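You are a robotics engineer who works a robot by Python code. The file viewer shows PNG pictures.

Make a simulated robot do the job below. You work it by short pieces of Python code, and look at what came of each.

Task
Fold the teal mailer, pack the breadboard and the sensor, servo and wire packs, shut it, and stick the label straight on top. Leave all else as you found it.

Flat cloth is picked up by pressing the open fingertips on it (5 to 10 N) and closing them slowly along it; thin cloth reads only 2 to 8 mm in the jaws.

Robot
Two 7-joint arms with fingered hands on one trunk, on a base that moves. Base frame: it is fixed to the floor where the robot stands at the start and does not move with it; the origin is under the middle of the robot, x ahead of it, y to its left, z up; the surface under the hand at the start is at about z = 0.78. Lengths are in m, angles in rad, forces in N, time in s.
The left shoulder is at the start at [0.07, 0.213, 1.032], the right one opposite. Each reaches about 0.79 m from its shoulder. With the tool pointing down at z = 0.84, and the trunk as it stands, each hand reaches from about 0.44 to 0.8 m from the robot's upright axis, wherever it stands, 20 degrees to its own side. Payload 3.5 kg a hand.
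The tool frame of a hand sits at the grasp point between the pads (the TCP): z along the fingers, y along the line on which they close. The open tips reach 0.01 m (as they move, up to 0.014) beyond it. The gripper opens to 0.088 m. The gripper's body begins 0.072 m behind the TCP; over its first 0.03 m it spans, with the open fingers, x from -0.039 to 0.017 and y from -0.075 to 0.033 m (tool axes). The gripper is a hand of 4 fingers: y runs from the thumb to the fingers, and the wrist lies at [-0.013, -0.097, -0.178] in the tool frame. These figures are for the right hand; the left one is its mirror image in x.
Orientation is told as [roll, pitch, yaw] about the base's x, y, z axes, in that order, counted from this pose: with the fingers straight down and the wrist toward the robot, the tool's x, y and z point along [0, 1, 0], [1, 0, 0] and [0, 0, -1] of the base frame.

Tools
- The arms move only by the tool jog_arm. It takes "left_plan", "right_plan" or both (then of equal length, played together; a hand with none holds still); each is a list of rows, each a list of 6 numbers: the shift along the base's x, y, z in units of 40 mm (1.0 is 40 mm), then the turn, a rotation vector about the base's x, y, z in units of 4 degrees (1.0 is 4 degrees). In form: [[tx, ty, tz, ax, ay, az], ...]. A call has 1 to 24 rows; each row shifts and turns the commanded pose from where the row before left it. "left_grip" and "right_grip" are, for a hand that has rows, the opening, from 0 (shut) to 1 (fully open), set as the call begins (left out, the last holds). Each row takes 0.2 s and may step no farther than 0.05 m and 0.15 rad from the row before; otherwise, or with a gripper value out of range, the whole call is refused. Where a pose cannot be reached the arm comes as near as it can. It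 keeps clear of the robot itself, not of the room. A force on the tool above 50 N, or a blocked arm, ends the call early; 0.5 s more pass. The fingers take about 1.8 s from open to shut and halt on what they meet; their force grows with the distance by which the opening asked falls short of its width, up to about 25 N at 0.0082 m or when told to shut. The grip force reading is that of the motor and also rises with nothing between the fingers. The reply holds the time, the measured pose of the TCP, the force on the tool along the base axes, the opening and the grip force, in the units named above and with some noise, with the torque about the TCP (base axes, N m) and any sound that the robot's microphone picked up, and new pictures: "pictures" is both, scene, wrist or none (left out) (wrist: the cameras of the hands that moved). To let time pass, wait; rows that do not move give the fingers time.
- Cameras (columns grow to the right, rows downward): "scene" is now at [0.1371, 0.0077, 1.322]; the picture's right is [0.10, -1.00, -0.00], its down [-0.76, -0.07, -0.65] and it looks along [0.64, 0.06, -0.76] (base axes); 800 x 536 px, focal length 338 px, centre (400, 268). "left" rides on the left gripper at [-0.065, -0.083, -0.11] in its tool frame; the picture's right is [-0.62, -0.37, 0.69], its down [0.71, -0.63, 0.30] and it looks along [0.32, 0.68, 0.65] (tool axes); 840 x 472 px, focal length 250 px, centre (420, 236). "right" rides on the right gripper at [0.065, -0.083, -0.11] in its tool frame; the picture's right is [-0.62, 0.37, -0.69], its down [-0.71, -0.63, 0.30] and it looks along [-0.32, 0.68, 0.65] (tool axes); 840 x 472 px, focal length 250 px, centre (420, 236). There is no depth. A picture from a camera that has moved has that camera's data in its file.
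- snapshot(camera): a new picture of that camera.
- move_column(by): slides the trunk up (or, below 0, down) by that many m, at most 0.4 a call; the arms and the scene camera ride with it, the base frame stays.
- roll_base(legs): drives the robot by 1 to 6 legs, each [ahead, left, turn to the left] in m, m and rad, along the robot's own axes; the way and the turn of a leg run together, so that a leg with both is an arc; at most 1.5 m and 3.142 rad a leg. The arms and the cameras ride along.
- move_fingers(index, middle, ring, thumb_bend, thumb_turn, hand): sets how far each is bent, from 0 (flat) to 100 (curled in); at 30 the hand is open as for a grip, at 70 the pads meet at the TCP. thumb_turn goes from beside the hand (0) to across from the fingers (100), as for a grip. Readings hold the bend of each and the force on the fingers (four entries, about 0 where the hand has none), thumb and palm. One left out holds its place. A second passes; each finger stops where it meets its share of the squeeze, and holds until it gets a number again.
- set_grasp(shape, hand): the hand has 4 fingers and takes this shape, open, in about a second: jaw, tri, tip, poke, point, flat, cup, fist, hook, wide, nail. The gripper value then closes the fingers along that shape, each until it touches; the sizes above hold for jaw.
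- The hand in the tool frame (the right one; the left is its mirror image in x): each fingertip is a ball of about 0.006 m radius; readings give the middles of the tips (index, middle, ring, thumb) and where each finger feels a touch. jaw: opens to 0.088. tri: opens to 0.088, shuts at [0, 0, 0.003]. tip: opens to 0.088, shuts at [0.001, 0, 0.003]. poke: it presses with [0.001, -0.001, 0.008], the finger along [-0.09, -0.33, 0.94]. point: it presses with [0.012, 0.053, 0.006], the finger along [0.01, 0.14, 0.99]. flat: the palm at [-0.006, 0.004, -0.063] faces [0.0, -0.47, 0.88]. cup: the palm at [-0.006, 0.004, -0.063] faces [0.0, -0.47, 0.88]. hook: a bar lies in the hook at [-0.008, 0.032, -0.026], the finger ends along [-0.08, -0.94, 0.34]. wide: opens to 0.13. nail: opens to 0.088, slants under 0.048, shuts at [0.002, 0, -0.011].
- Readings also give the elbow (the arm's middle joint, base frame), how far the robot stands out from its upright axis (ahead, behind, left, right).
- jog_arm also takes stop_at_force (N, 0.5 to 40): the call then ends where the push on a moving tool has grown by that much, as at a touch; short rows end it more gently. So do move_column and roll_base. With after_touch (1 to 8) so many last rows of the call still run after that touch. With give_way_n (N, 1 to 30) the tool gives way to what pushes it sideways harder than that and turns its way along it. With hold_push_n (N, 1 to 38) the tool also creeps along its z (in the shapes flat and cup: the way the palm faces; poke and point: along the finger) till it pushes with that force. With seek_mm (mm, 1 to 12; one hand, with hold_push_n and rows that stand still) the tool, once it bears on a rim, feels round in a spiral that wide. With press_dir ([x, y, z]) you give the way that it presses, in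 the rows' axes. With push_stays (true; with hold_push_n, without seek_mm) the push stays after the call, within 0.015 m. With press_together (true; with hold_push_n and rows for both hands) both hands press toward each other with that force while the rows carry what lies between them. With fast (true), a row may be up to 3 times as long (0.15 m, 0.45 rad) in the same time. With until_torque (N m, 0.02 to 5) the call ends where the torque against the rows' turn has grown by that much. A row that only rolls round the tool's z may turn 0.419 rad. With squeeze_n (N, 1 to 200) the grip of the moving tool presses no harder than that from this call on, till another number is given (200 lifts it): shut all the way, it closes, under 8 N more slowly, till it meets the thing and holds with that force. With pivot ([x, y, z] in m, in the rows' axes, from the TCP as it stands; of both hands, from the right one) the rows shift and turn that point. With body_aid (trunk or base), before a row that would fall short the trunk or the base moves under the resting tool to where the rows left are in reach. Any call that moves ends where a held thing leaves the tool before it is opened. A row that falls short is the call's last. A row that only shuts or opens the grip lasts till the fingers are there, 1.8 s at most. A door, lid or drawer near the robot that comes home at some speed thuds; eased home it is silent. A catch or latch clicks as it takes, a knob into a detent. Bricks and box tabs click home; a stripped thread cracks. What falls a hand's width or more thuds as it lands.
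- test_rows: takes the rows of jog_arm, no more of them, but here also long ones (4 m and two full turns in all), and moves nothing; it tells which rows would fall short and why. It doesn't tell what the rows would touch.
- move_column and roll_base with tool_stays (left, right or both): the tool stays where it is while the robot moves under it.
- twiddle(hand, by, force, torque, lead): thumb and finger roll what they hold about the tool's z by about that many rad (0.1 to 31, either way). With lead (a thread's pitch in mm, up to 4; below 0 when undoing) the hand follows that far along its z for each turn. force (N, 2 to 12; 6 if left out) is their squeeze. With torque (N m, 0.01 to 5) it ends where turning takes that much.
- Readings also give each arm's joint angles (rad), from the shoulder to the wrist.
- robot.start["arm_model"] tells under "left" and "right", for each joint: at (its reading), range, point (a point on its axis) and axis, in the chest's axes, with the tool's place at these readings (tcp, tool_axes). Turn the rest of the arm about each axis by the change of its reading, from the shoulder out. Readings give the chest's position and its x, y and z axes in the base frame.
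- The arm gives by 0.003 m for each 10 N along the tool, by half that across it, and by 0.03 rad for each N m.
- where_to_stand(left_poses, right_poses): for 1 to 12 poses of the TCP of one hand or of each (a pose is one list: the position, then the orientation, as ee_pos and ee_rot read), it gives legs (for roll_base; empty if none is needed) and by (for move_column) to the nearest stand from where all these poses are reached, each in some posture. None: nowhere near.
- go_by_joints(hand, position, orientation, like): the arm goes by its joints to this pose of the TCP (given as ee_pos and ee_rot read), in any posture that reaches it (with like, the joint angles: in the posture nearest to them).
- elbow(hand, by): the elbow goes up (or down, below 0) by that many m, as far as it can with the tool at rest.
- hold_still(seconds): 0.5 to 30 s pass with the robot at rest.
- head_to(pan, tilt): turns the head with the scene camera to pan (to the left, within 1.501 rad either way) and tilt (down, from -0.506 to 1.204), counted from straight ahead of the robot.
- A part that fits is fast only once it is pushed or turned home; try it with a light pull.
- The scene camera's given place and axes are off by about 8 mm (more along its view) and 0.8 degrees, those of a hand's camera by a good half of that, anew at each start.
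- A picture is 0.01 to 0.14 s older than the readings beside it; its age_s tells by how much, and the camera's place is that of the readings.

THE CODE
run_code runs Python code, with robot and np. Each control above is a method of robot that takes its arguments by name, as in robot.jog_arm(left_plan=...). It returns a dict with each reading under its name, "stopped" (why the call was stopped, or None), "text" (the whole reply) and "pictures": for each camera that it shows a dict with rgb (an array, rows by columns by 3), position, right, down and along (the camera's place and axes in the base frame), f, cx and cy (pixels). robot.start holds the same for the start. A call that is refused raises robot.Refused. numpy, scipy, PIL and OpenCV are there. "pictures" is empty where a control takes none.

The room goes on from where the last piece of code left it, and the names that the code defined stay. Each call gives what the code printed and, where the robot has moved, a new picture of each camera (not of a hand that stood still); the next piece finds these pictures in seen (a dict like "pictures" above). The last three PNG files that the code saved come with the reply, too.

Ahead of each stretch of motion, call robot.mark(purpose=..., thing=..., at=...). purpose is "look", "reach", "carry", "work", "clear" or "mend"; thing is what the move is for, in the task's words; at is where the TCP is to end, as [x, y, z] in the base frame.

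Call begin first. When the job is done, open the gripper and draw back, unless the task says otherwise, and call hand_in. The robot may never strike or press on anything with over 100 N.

Request:
begin()

```text
The code runs in /workdir/runs/start0.
time_s: 0.0
left_ee_pos: [0.5258, 0.1673, 0.9971]
left_ee_rot: [-0.001, 0.001, -0.001]
left_contact_force: [0.4, 0.2, 0.1]
left_moment: [0.02, 0.02, -0.01]
left_width: 0.0875
left_finger_force: 0.1
left_shape: jaw
left_bend: [30.0, 30.0, 30.0, 30.0, 97.0]
left_finger forces: [0.0, 0.0, 0.0, 0.0, 0.0, 0.1]
left_fingertips: [[-0.005, 0.0486, 0.0022], [0.009, 0.0507, 0.003], [0.0229, 0.0496, 0.0004], [-0.0013, -0.0504, 0.0011]]
left_joint angles: [2.852, 0.204, 0.358, 1.908, 0.428, -0.318, -0.082]
left_elbow: [0.1781, 0.2629, 1.3047]
right_ee_pos: [0.4635, -0.2482, 0.9235]
right_ee_rot: [0.0, 0.001, -0.002]
right_contact_force: [-0.5, 0.2, 1.2]
right_moment: [0.01, -0.02, 0.0]
right_width: 0.0874
right_finger_force: 0.1
right_shape: jaw
right_bend: [30.0, 30.0, 30.0, 30.0, 97.0]
right_finger forces: [0.1, 0.0, 0.0, 0.1, 0.0, 0.0]
right_fingertips: [[0.0053, 0.0486, 0.0022], [-0.0088, 0.0497, 0.0038], [-0.0232, 0.0501, 0.0002], [0.0009, -0.0497, 0.0009]]
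right_joint angles: [2.948, 0.291, 0.021, 2.25, 0.209, -0.031, -0.213]
right_elbow: [0.1561, -0.2957, 1.3021]
trunk travel left (down, up): [-0.596, 0.244]
robot x, y, heading: [-0.0012, -0.0003, 0.001]
stands out: [0.59, 0.265, 0.325, 0.358]
chest position: [0.003, 0.0001, 1.0311]
chest axes: [[1.0, 0.0, -0.0025], [0.0, 1.0, 0.0003], [0.0025, -0.0003, 1.0]]
head pan, tilt: [0.096, 0.866]
at 0 s; pictures: scene, right, left
```

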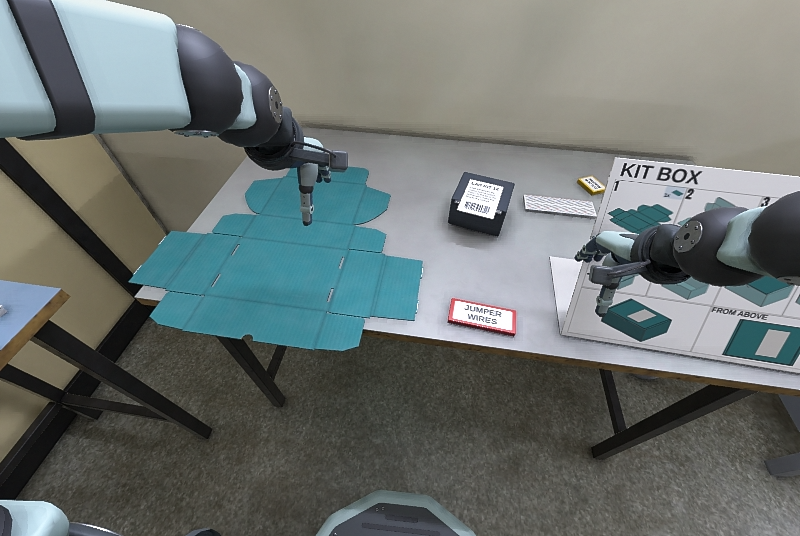

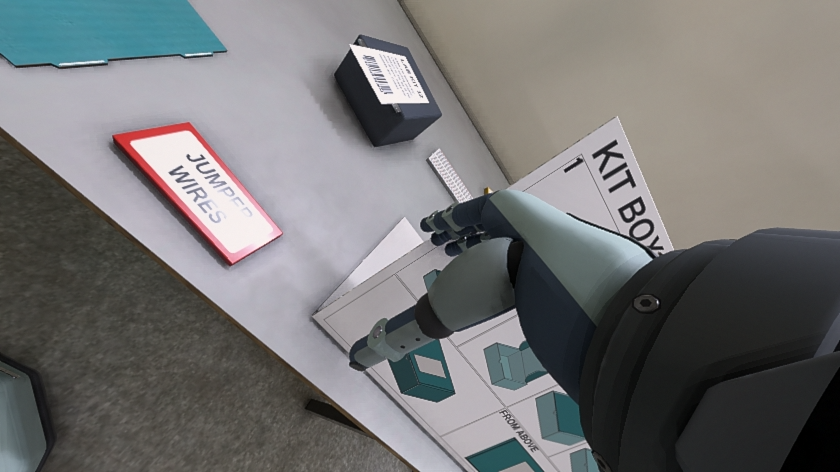

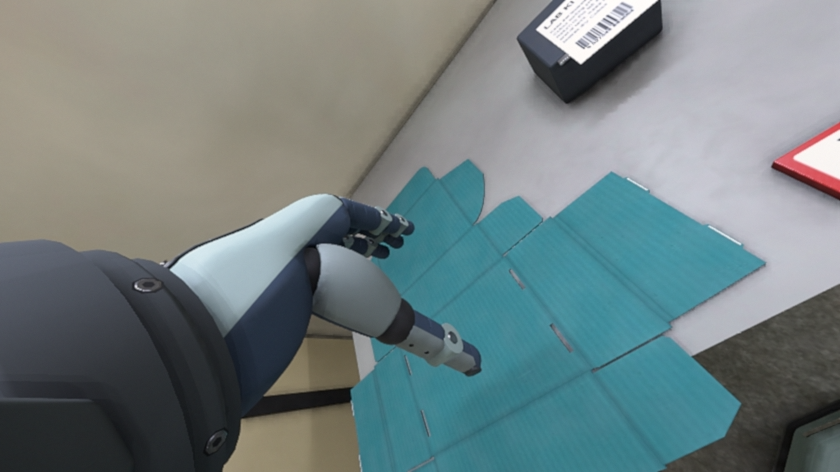

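```python
from PIL import Image
import numpy as np, cv2, json
print(robot.start.keys())
print(robot.start['arm_model'])
p=robot.start['pictures']
for k in p: print(k,{a:b for a,b in p[k].items() if a!='rgb'})
def crop(pic,x0,y0,x1,y1,s,name):
    im=Image.fromarray(pic['rgb'][y0:y1,x0:x1]).resize((int((x1-x0)*s),int((y1-y0)*s)),Image.LANCZOS); im.save(name)
crop(p['scene'],110,140,450,370,4,'a.png')
crop(p['scene'],430,140,800,390,4,'b.png')
```

```text
dict_keys(['stopped', 'text', 'time_s', 'left_ee_pos', 'left_ee_rot', 'left_contact_force', 'left_moment', 'left_width', 'left_finger_force', 'left_shape', 'left_bend', 'left_finger forces', 'left_fingertips', 'left_joint angles', 'left_elbow', 'right_ee_pos', 'right_ee_rot', 'right_contact_force', 'right_moment', 'right_width', 'right_finger_force', 'right_shape', 'right_bend', 'right_finger forces', 'right_fingertips', 'right_joint angles', 'right_elbow', 'trunk travel left (down, up)', 'robot x, y, heading', 'stands out', 'chest position', 'chest axes', 'head pan, tilt', 'pictures', 'arm_model'])
{'left': {'at': [2.85187, 0.20385, 0.35762, 1.90782, 0.42813, -0.31713, -0.08168], 'range': [[-1.15192, 2.96706], [-0.40143, 2.56563], [-2.56563, 2.56563], [0.03491, 2.51327], [-1.46608, 1.46608], [-2.00713, 2.00713], [-3.00197, 3.00197]], 'point': [[0.0674, 0.1457, 0.0003], [0.0674, 0.2132, 0.0003], [0.092, 0.2311, 0.0834], [0.1758, 0.2631, 0.2717], [0.3639, 0.1787, 0.1854], [0.4234, 0.1806, 0.1443], [0.4567, 0.1806, 0.1005]], 'axis': [[0.0, -1.0, 0.0003], [-0.959, 0.0001, 0.2833], [-0.2774, -0.2026, -0.9391], [0.2821, 0.9172, -0.2812], [0.5655, 0.0779, 0.8211], [0.0651, -0.9966, 0.0496], [-0.6049, 0.0001, 0.7963]], 'slides': [False, False, False, False, False, False, False], 'tcp': [0.521, 0.168, -0.0332], 'tool_axes': [[-0.0001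, 1.0, -0.0002], [1.0, 0.0001, 0.0039], [0.0039, -0.0002, -1.0]]}, 'right': {'at': [2.94821, 0.29112, 0.02059, 2.2499, 0.20857, -0.03194, -0.21258], 'range': [[-1.15192, 2.96706], [-0.40143, 2.56563], [-2.56563, 2.56563], [0.03491, 2.51327], [-1.46608, 1.46608], [-2.00713, 2.00713], [-3.00197, 3.00197]], 'point': [[0.0674, -0.1451, 0.0004], [0.0674, -0.2126, 0.0004], [0.0835, -0.238, 0.0837], [0.1495, -0.2967, 0.2726], [0.3156, -0.2595, 0.1278], [0.3611, -0.26, 0.0717], [0.3944, -0.26, 0.0279]], 'axis': [[0.0, -1.0, 0.0003], [0.9818, -0.0001, -0.1897], [0.1817, -0.2868, 0.9406], [0.0342, 0.9578, 0.2855], [-0.7586, 0.2108, -0.6165], [-0.1682, -0.9775, -0.1273], [0.6049, -0.0004, -0.7963]], 'slides': [False, False, False, False, False, False, False], 'tcp': [0.4587, -0.2474, -0.1058], 'tool_axes': [[0.0002, 1.0, -0.0004], [1.0, -0.0002, 0.0039], [0.0039, -0.0004, -1.0]]}}
scene {'position': array([0.1371, 0.0077, 1.322 ]), 'right': array([ 9.530e-02, -9.954e-01, -5.000e-04]), 'down': array([-0.7593, -0.0724, -0.6467]), 'along': array([ 0.6437,  0.062 , -0.7627]), 'f': 337.8, 'cx': 400.0, 'cy': 268.0, 'age_s': 0.05}
right {'position': array([ 0.3812, -0.1814,  1.0338]), 'right': array([ 0.3693, -0.6209,  0.6914]), 'down': array([-0.6312, -0.7137, -0.3038]), 'along': array([ 0.6821, -0.3242, -0.6555]), 'f': 250.2, 'cx': 420.0, 'cy': 236.0, 'age_s': 0.042}
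left {'position': array([0.4415, 0.1019, 1.1083]), 'right': array([-0.3685, -0.622 , -0.6909]), 'down': array([-0.6313,  0.7131, -0.3051]), 'along': array([ 0.6824,  0.3237, -0.6554]), 'f': 250.2, 'cx': 420.0, 'cy': 236.0, 'age_s': 0.043}
at 0 s; pictures: a.png, b.png
```

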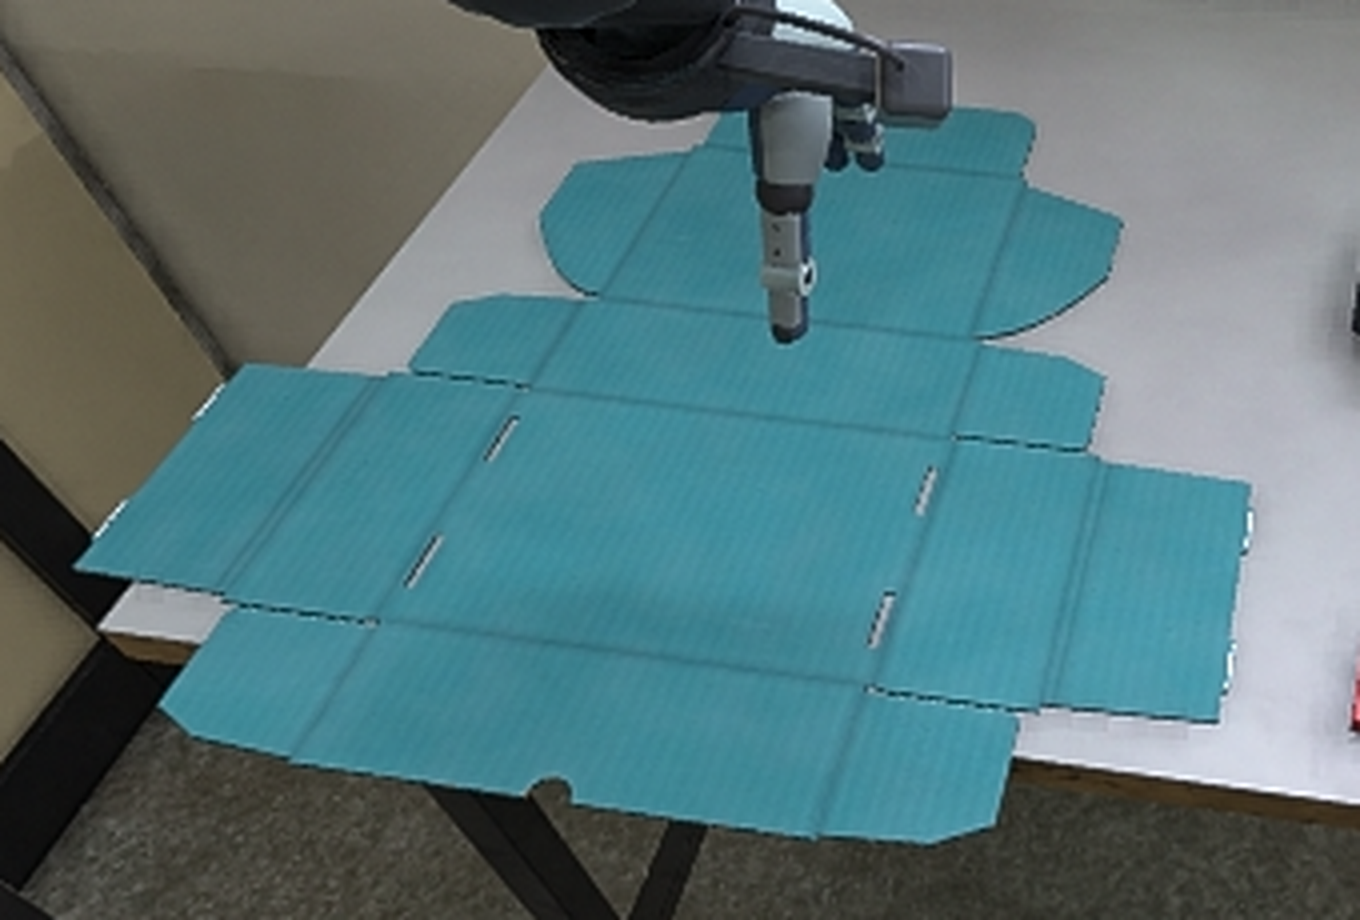

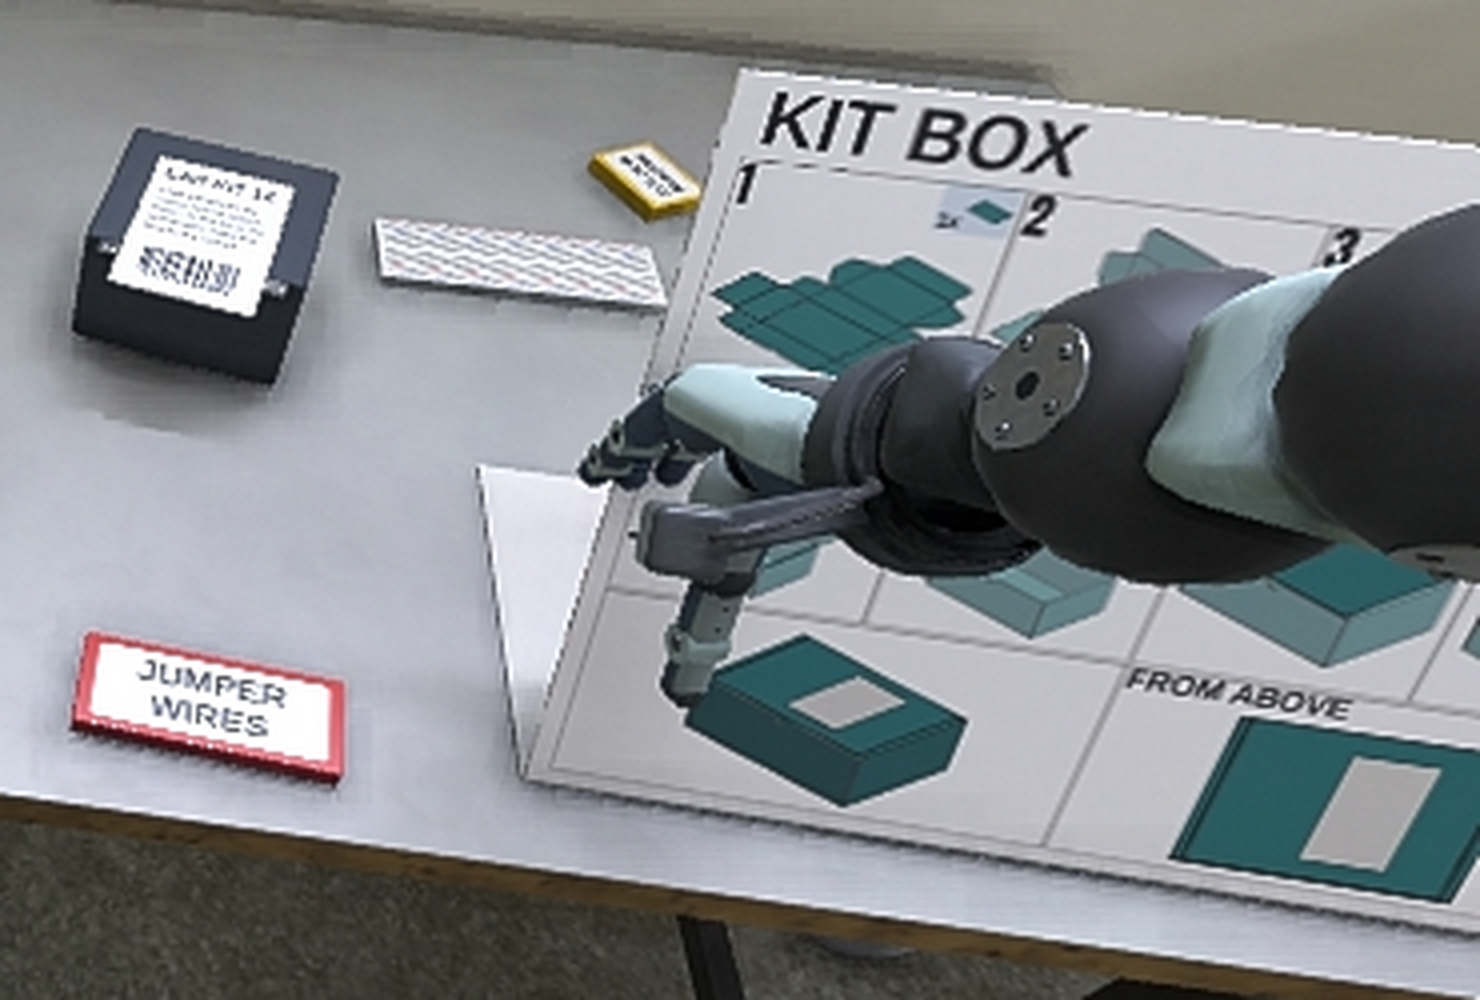

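```python
robot.mark(purpose="look", thing="instruction card and packs", at=[0.4635,-0.2482,0.9235])
r=robot.head_to(pan=-0.6,tilt=0.75)
pR=r['pictures']['scene']
Image.fromarray(pR['rgb']).resize((1600,1072),Image.LANCZOS).save('a.png')
print(r['text'][:300])
```

```text
time_s: 1.5
left_ee_pos: [0.5259, 0.167, 0.9974]
left_ee_rot: [-0.001, 0.001, -0.001]
left_contact_force: [-0.1, 0.6, -0.3]
left_moment: [-0.01, 0.04, 0.0]
left_width: 0.0875
left_finger_force: 0.0
left_shape: jaw
left_bend: [30.0, 30.0, 30.0, 30.0, 97.0]
left_finger forces: [0.1, 0.0, 0.0, 0.0, 0.0
at 1 s; pictures: scene, a.png
```

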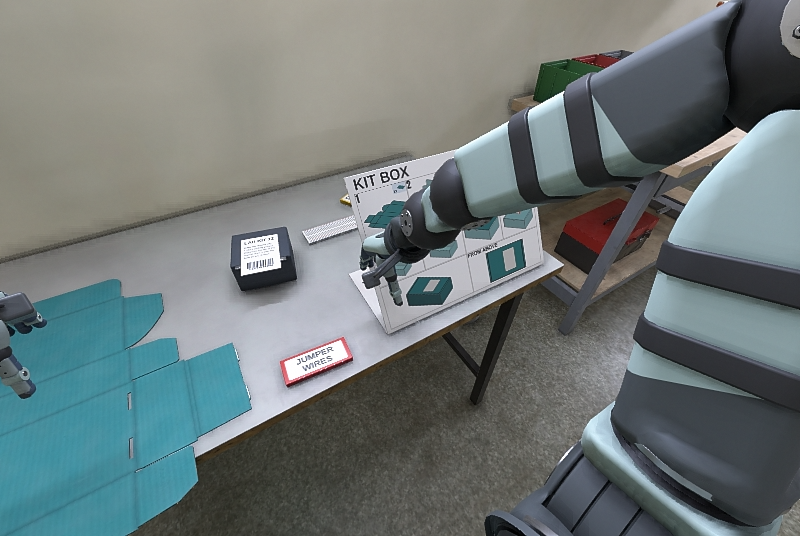

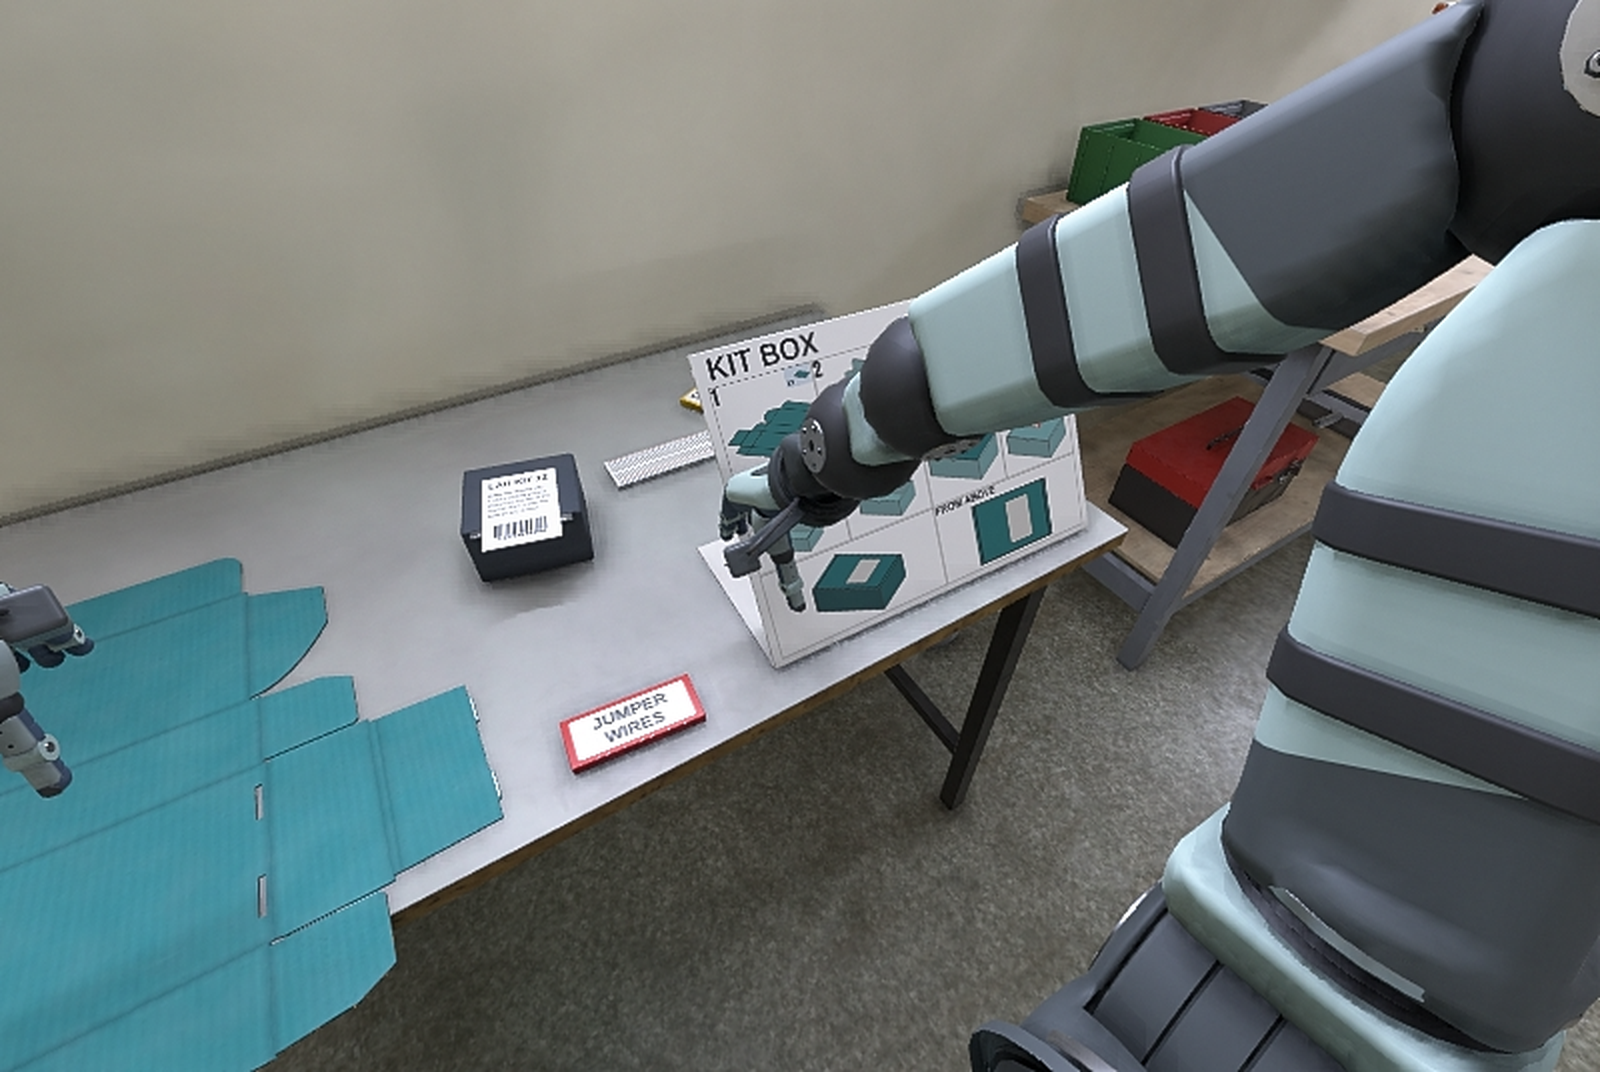

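```python
def ray(pic,u,v):
    d=np.array(pic['along'])+np.array(pic['right'])*(u-pic['cx'])/pic['f']+np.array(pic['down'])*(v-pic['cy'])/pic['f']
    return np.array(pic['position']),d/np.linalg.norm(d)
def onz(pic,u,v,z=0.78):
    o,d=ray(pic,u,v); return o+d*(z-o[2])/d[2]
def proj(pic,P):
    q=np.array(P)-np.array(pic['position'])
    z=q@np.array(pic['along'])
    return np.array([pic['cx']+pic['f']*(q@np.array(pic['right']))/z, pic['cy']+pic['f']*(q@np.array(pic['down']))/z])
def tri(obs):
    A=np.zeros((3,3));b=np.zeros(3)
    for pic,u,v in obs:
        o,d=ray(pic,u,v);M=np.eye(3)-np.outer(d,d);A+=M;b+=M@o
    X=np.linalg.solve(A,b)
    return X,[np.round(proj(pic,X)-[u,v],1) for pic,u,v in obs]
np.set_printoptions(precision=4,suppress=True,linewidth=160)
def topview(pic,x0,x1,y0,y1,z=0.78,res=0.0005,name=None,grid=0.05):
    # image: up = +x, left=+y
    H=int((x1-x0)/res);W=int((y1-y0)/res)
    X=x1-(np.arange(H)+.5)*res;Y=y1-(np.arange(W)+.5)*res
    XX,YY=np.meshgrid(X,Y,indexing='ij')
    q=np.stack([XX,YY,np.full_like(XX,z)],-1)-np.array(pic['position'])
    zz=q@np.array(pic['along'])
    u=pic['cx']+pic['f']*(q@np.array(pic['right']))/zz;v=pic['cy']+pic['f']*(q@np.array(pic['down']))/zz
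    u[zz<=0]=-10
    im=cv2.remap(np.ascontiguousarray(pic['rgb']),(u-.5).astype('f4'),(v-.5).astype('f4'),cv2.INTER_CUBIC)
    if grid:
        ov=im.copy()
        for x in np.arange(np.ceil(x0/grid)*grid,x1,grid):
            r=int((x1-x)/res);cv2.line(ov,(0,r),(W,r),(255,255,0),1)
        for y in np.arange(np.ceil(y0/grid)*grid,y1,grid):
            c=int((y1-y)/res);cv2.line(ov,(c,0),(c,H),(255,255,0),1)
        im=cv2.addWeighted(im,.7,ov,.3,0)
        for x in np.arange(np.ceil(x0/grid)*grid,x1,grid):
            r=int((x1-x)/res);cv2.putText(im,'%.2f'%x,(2,r-2),0,.45,(255,0,0),1)
        for y in np.arange(np.ceil(y0/grid)*grid,y1,grid):
            c=int((y1-y)/res);cv2.putText(im,'%.2f'%y,(c+2,12),0,.45,(255,0,0),1)
    if name: Image.fromarray(im).save(name)
    return im
p0=robot.start['pictures']
topview(p0['scene'],0.35,0.95,-0.05,0.62,name='a.png')
topview(p0['left'],0.35,0.95,-0.05,0.62,name='b.png')
topview(pR,0.35,0.95,-0.05,0.62,name='c.png')
print({a:b for a,b in pR.items() if a!='rgb'})
```

```text
{'position': array([ 0.128 , -0.0515,  1.332 ]), 'right': array([-0.5645, -0.8254,  0.0011]), 'down': array([-0.5651,  0.3855, -0.7295]), 'along': array([ 0.6017, -0.4125, -0.684 ]), 'f': 337.8, 'cx': 400.0, 'cy': 268.0, 'age_s': 0.044}
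at 1 s; pictures: a.png, b.png, c.png
```

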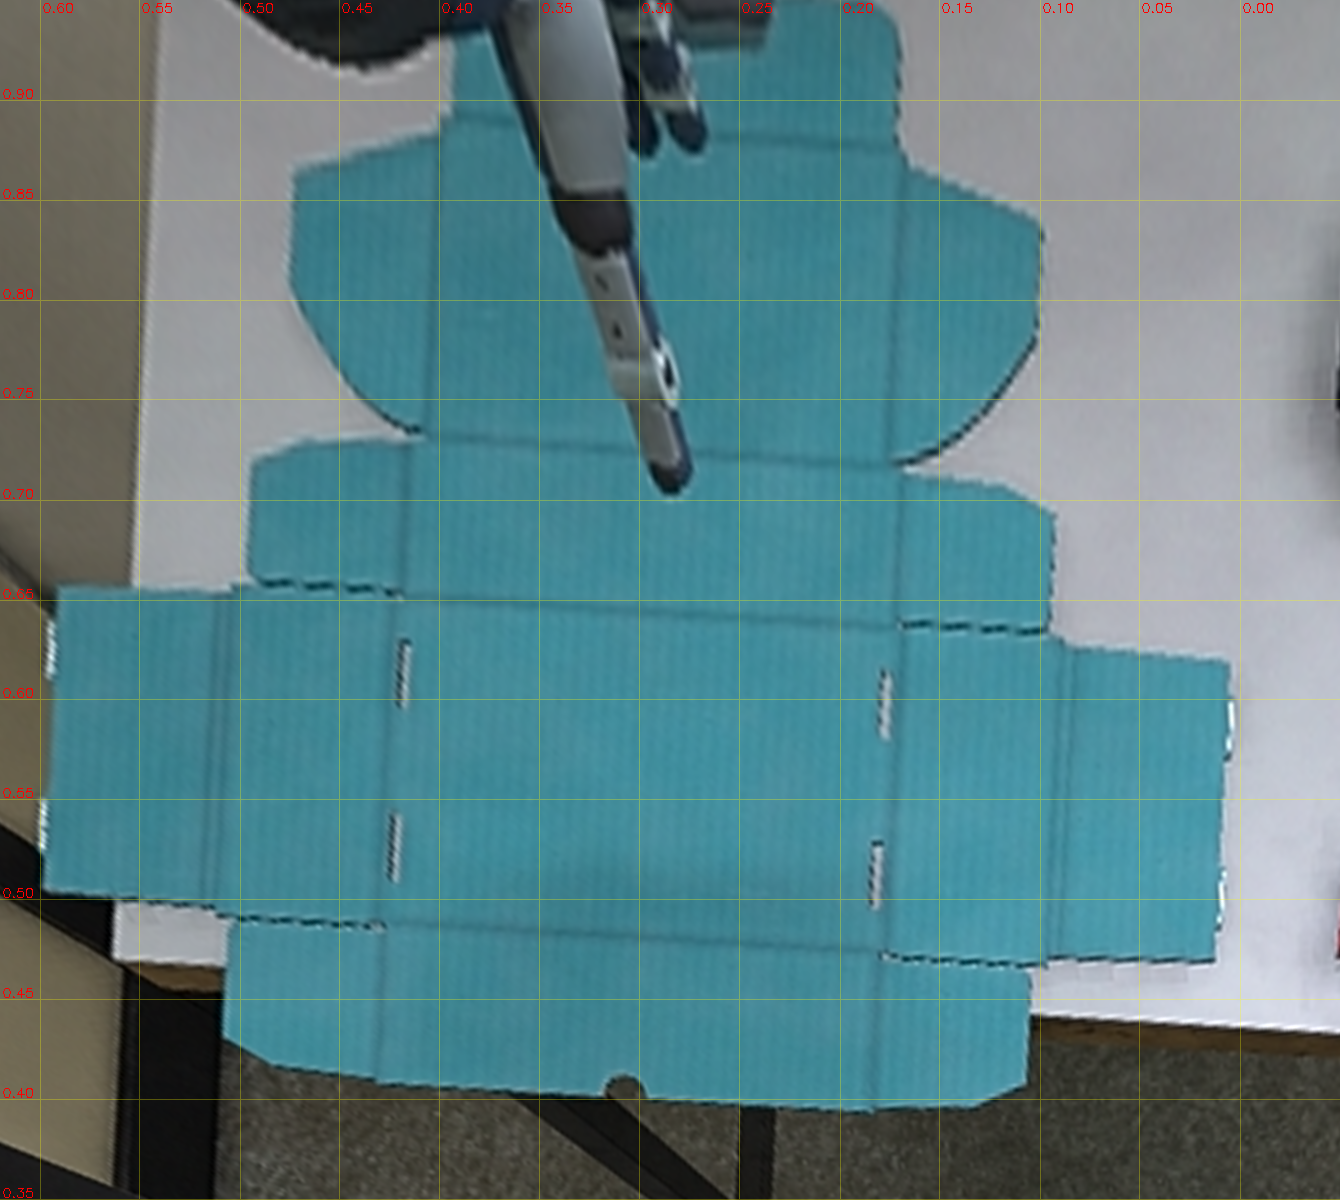

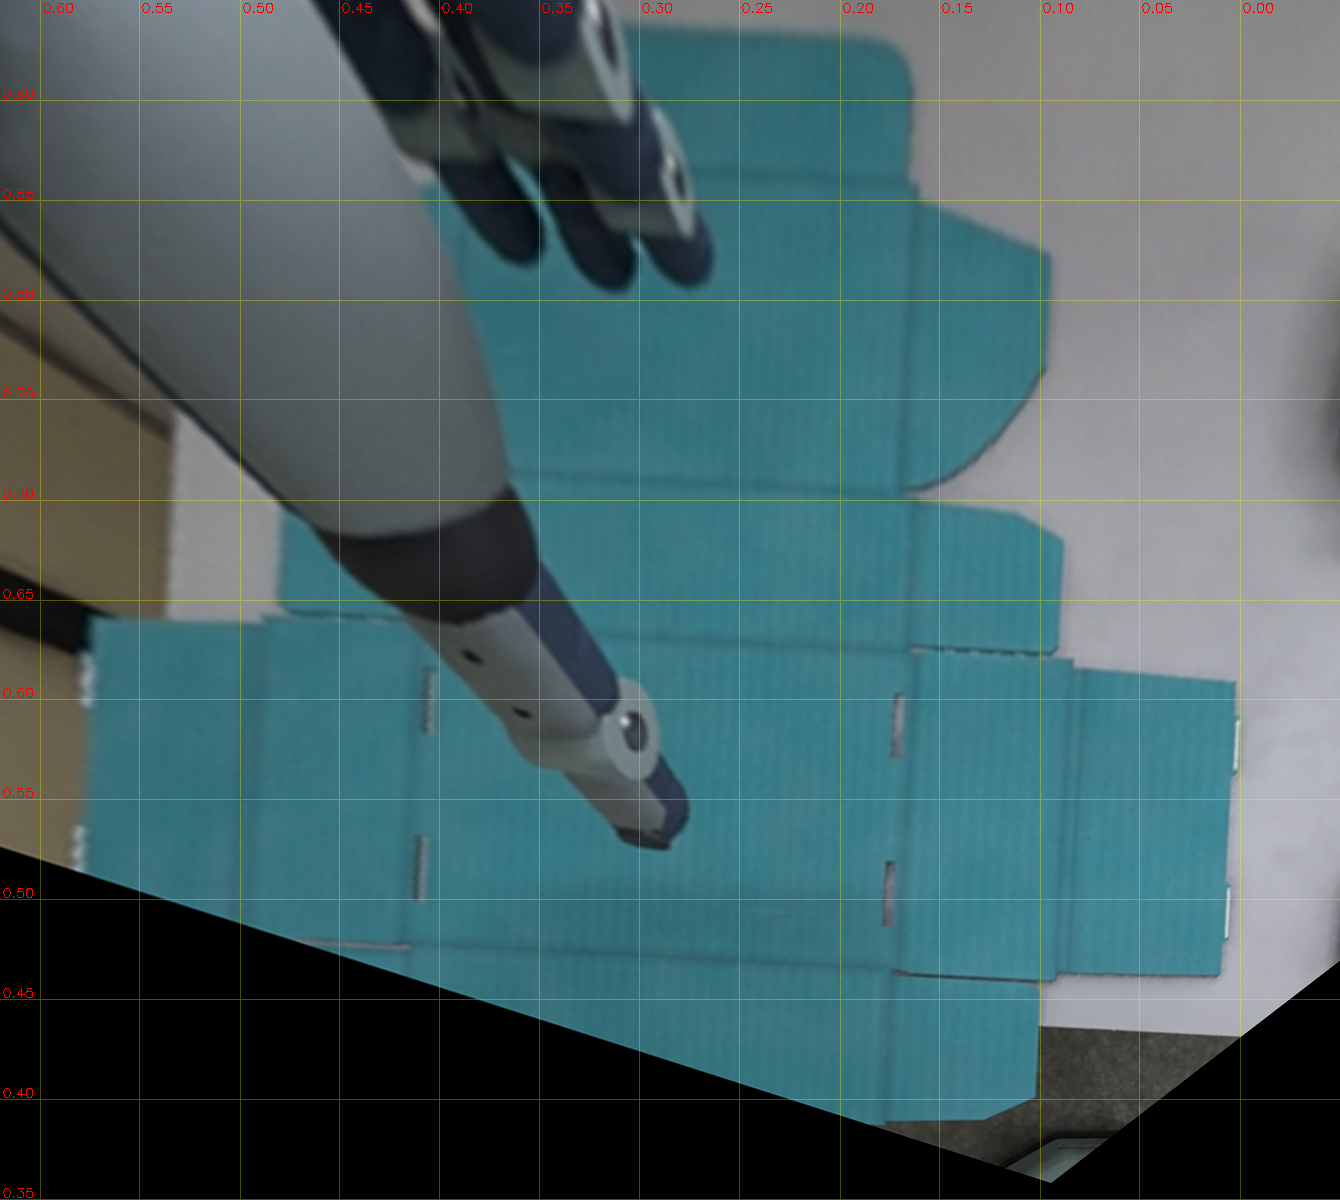

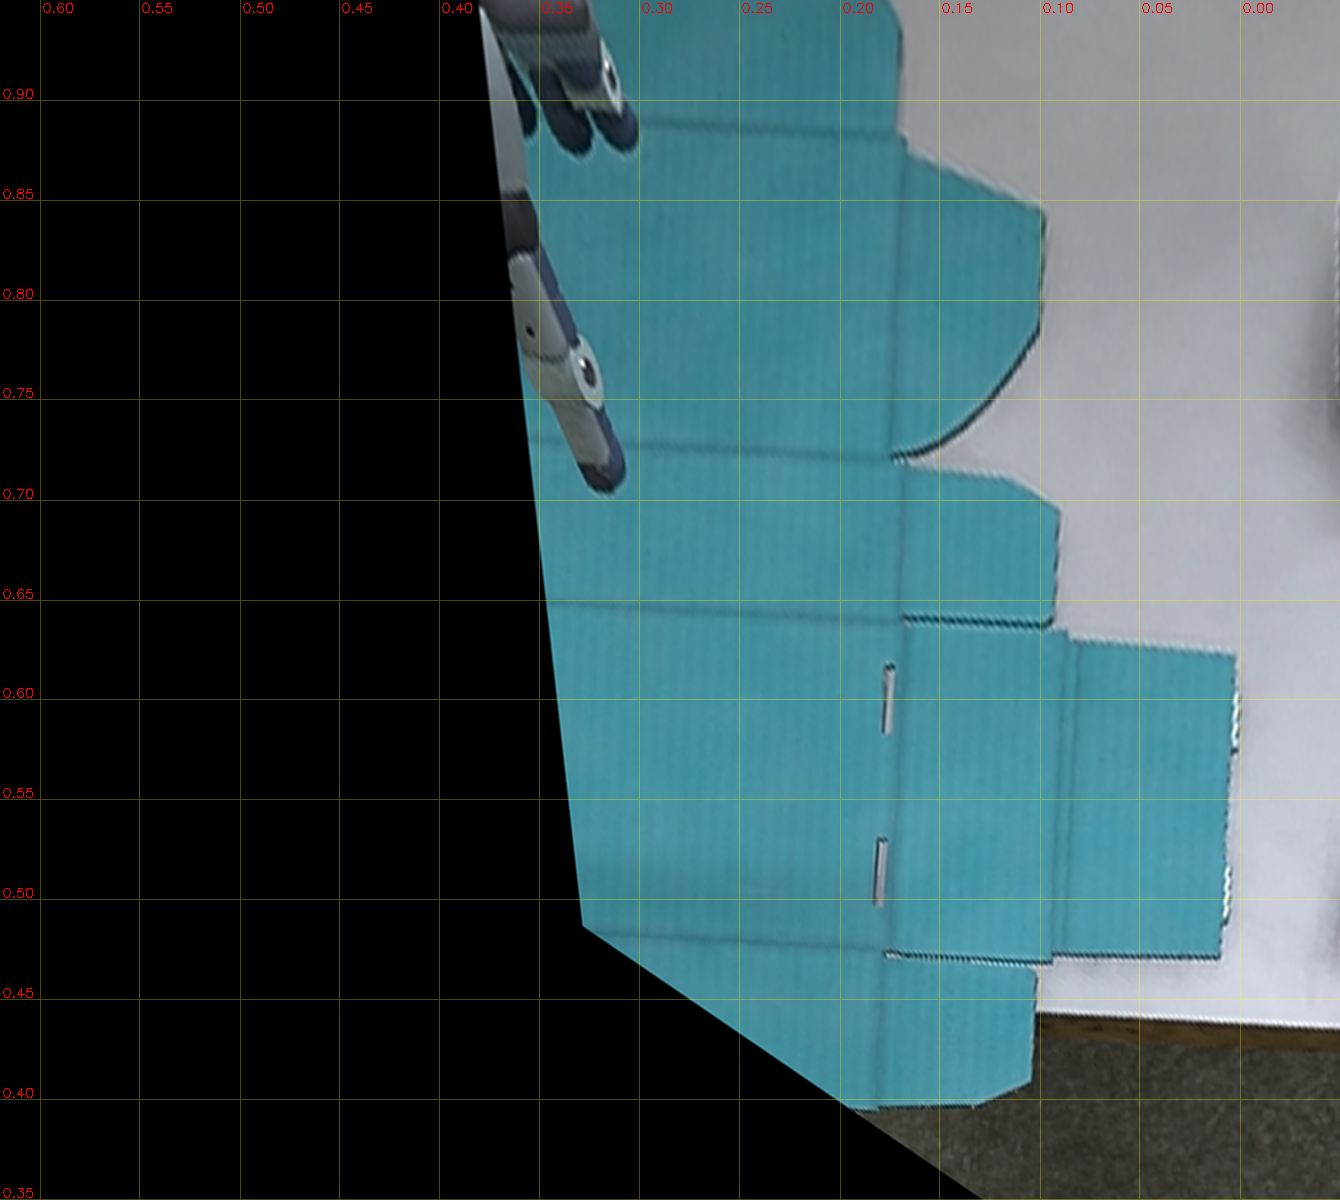

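```python
r=robot.head_to(pan=0.8,tilt=0.9)
pL=r['pictures']['scene']
Image.fromarray(pL['rgb']).resize((1600,1072),Image.LANCZOS).save('a.png')
topview(p0['scene'],0.35,1.15,-0.75,0.05,name='b.png',res=0.0006)
```

```text
at 3 s; pictures: scene, a.png, b.png
```

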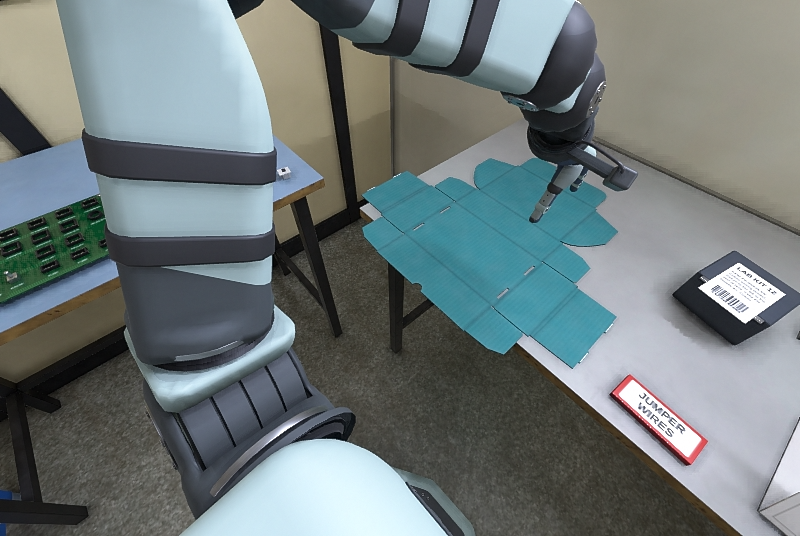

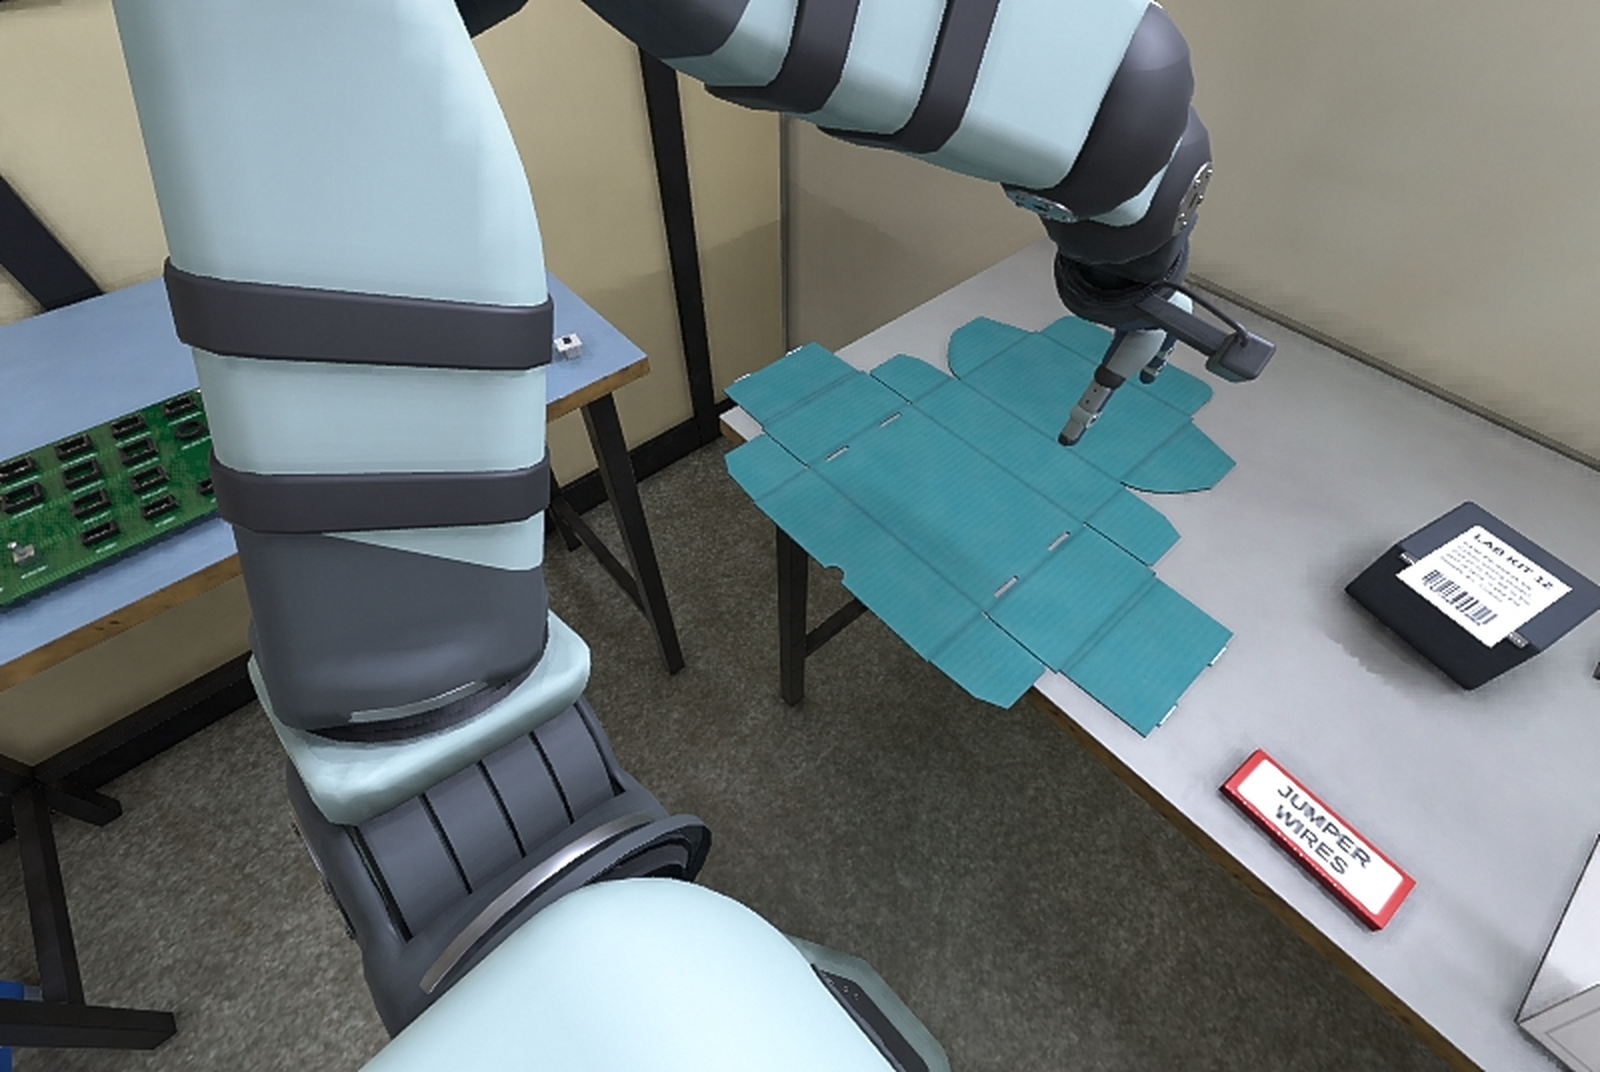

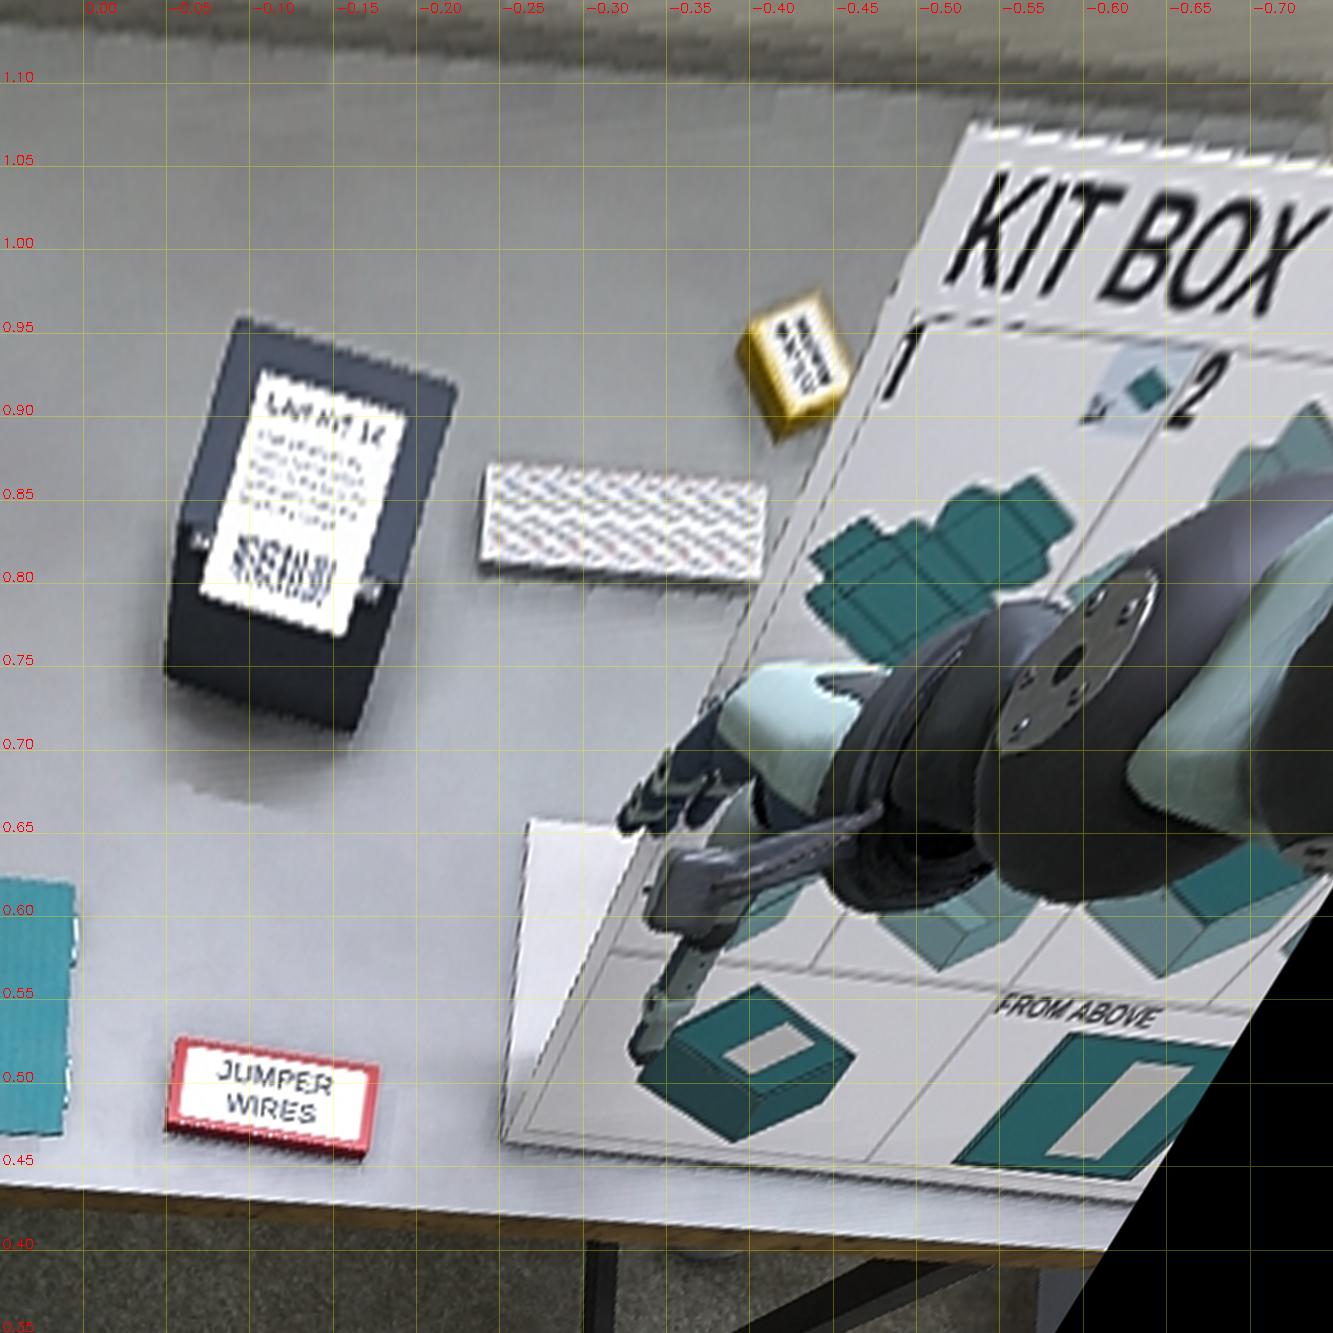

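```python
print('blue corner',tri([(p0['scene'],68,292),(pL,323,178)]))
X,_=tri([(p0['scene'],68,292),(pL,323,178)])
for uv in [(323,178),(0,333),(120,278),(275,138)]: print(uv,onz(pL,*uv,z=X[2]))
for uv in [(338,335),(85,518),(395,351)]: print('floor',uv,onz(pL,*uv,z=0))
for uv in [(281,405),(209,437),(596,457)]: print('floor',uv,onz(p0['scene'],*uv,z=0))
# card
print('BL',tri([(p0['scene'],561.5,334.5),(pR,389.5,333.5),(p0['right'],312,317)]))
print('TL',tri([(p0['scene'],615,157.5),(pR,344.5,177.5),(p0['right'],617.5,116.5)]))
print('BR',onz(pR,543.5,264,0.782))
crop(p0['right'],290,100,690,472,3,'a.png')
crop(pR,330,140,570,345,6,'b.png')
```

```text
blue corner (array([0.5212, 0.8074, 0.7017]), [array([-1.1, -1.4]), array([0. , 1.2])])
(323, 178) [0.5248 0.8125 0.7017]
(0, 333) [-0.2472  0.8563  0.7017]
(120, 278) [-0.0269  0.8357  0.7017]
(275, 138) [0.539  1.1027 0.7017]
floor (338, 335) [0.3897 0.732  0.    ]
floor (85, 518) [-0.5711  0.7825  0.    ]
floor (395, 351) [ 0.5146  0.5074 -0.    ]
floor (281, 405) [0.5269 0.5022 0.    ]
floor (209, 437) [0.3927 0.7242 0.    ]
floor (596, 457) [ 0.4593 -0.6458 -0.    ]
BL (array([ 0.4513, -0.2451,  0.8052]), [array([ 2.5, -0.2]), array([-1.9,  2.1]), array([1.9, 0. ])])
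TL (array([ 0.6278, -0.2745,  1.0407]), [array([ 0.9, -1.6]), array([-0.7,  1.5]), array([0.8, 1.6])])
BR [ 0.4284 -0.6771  0.782 ]
at 3 s; pictures: a.png, b.png
```

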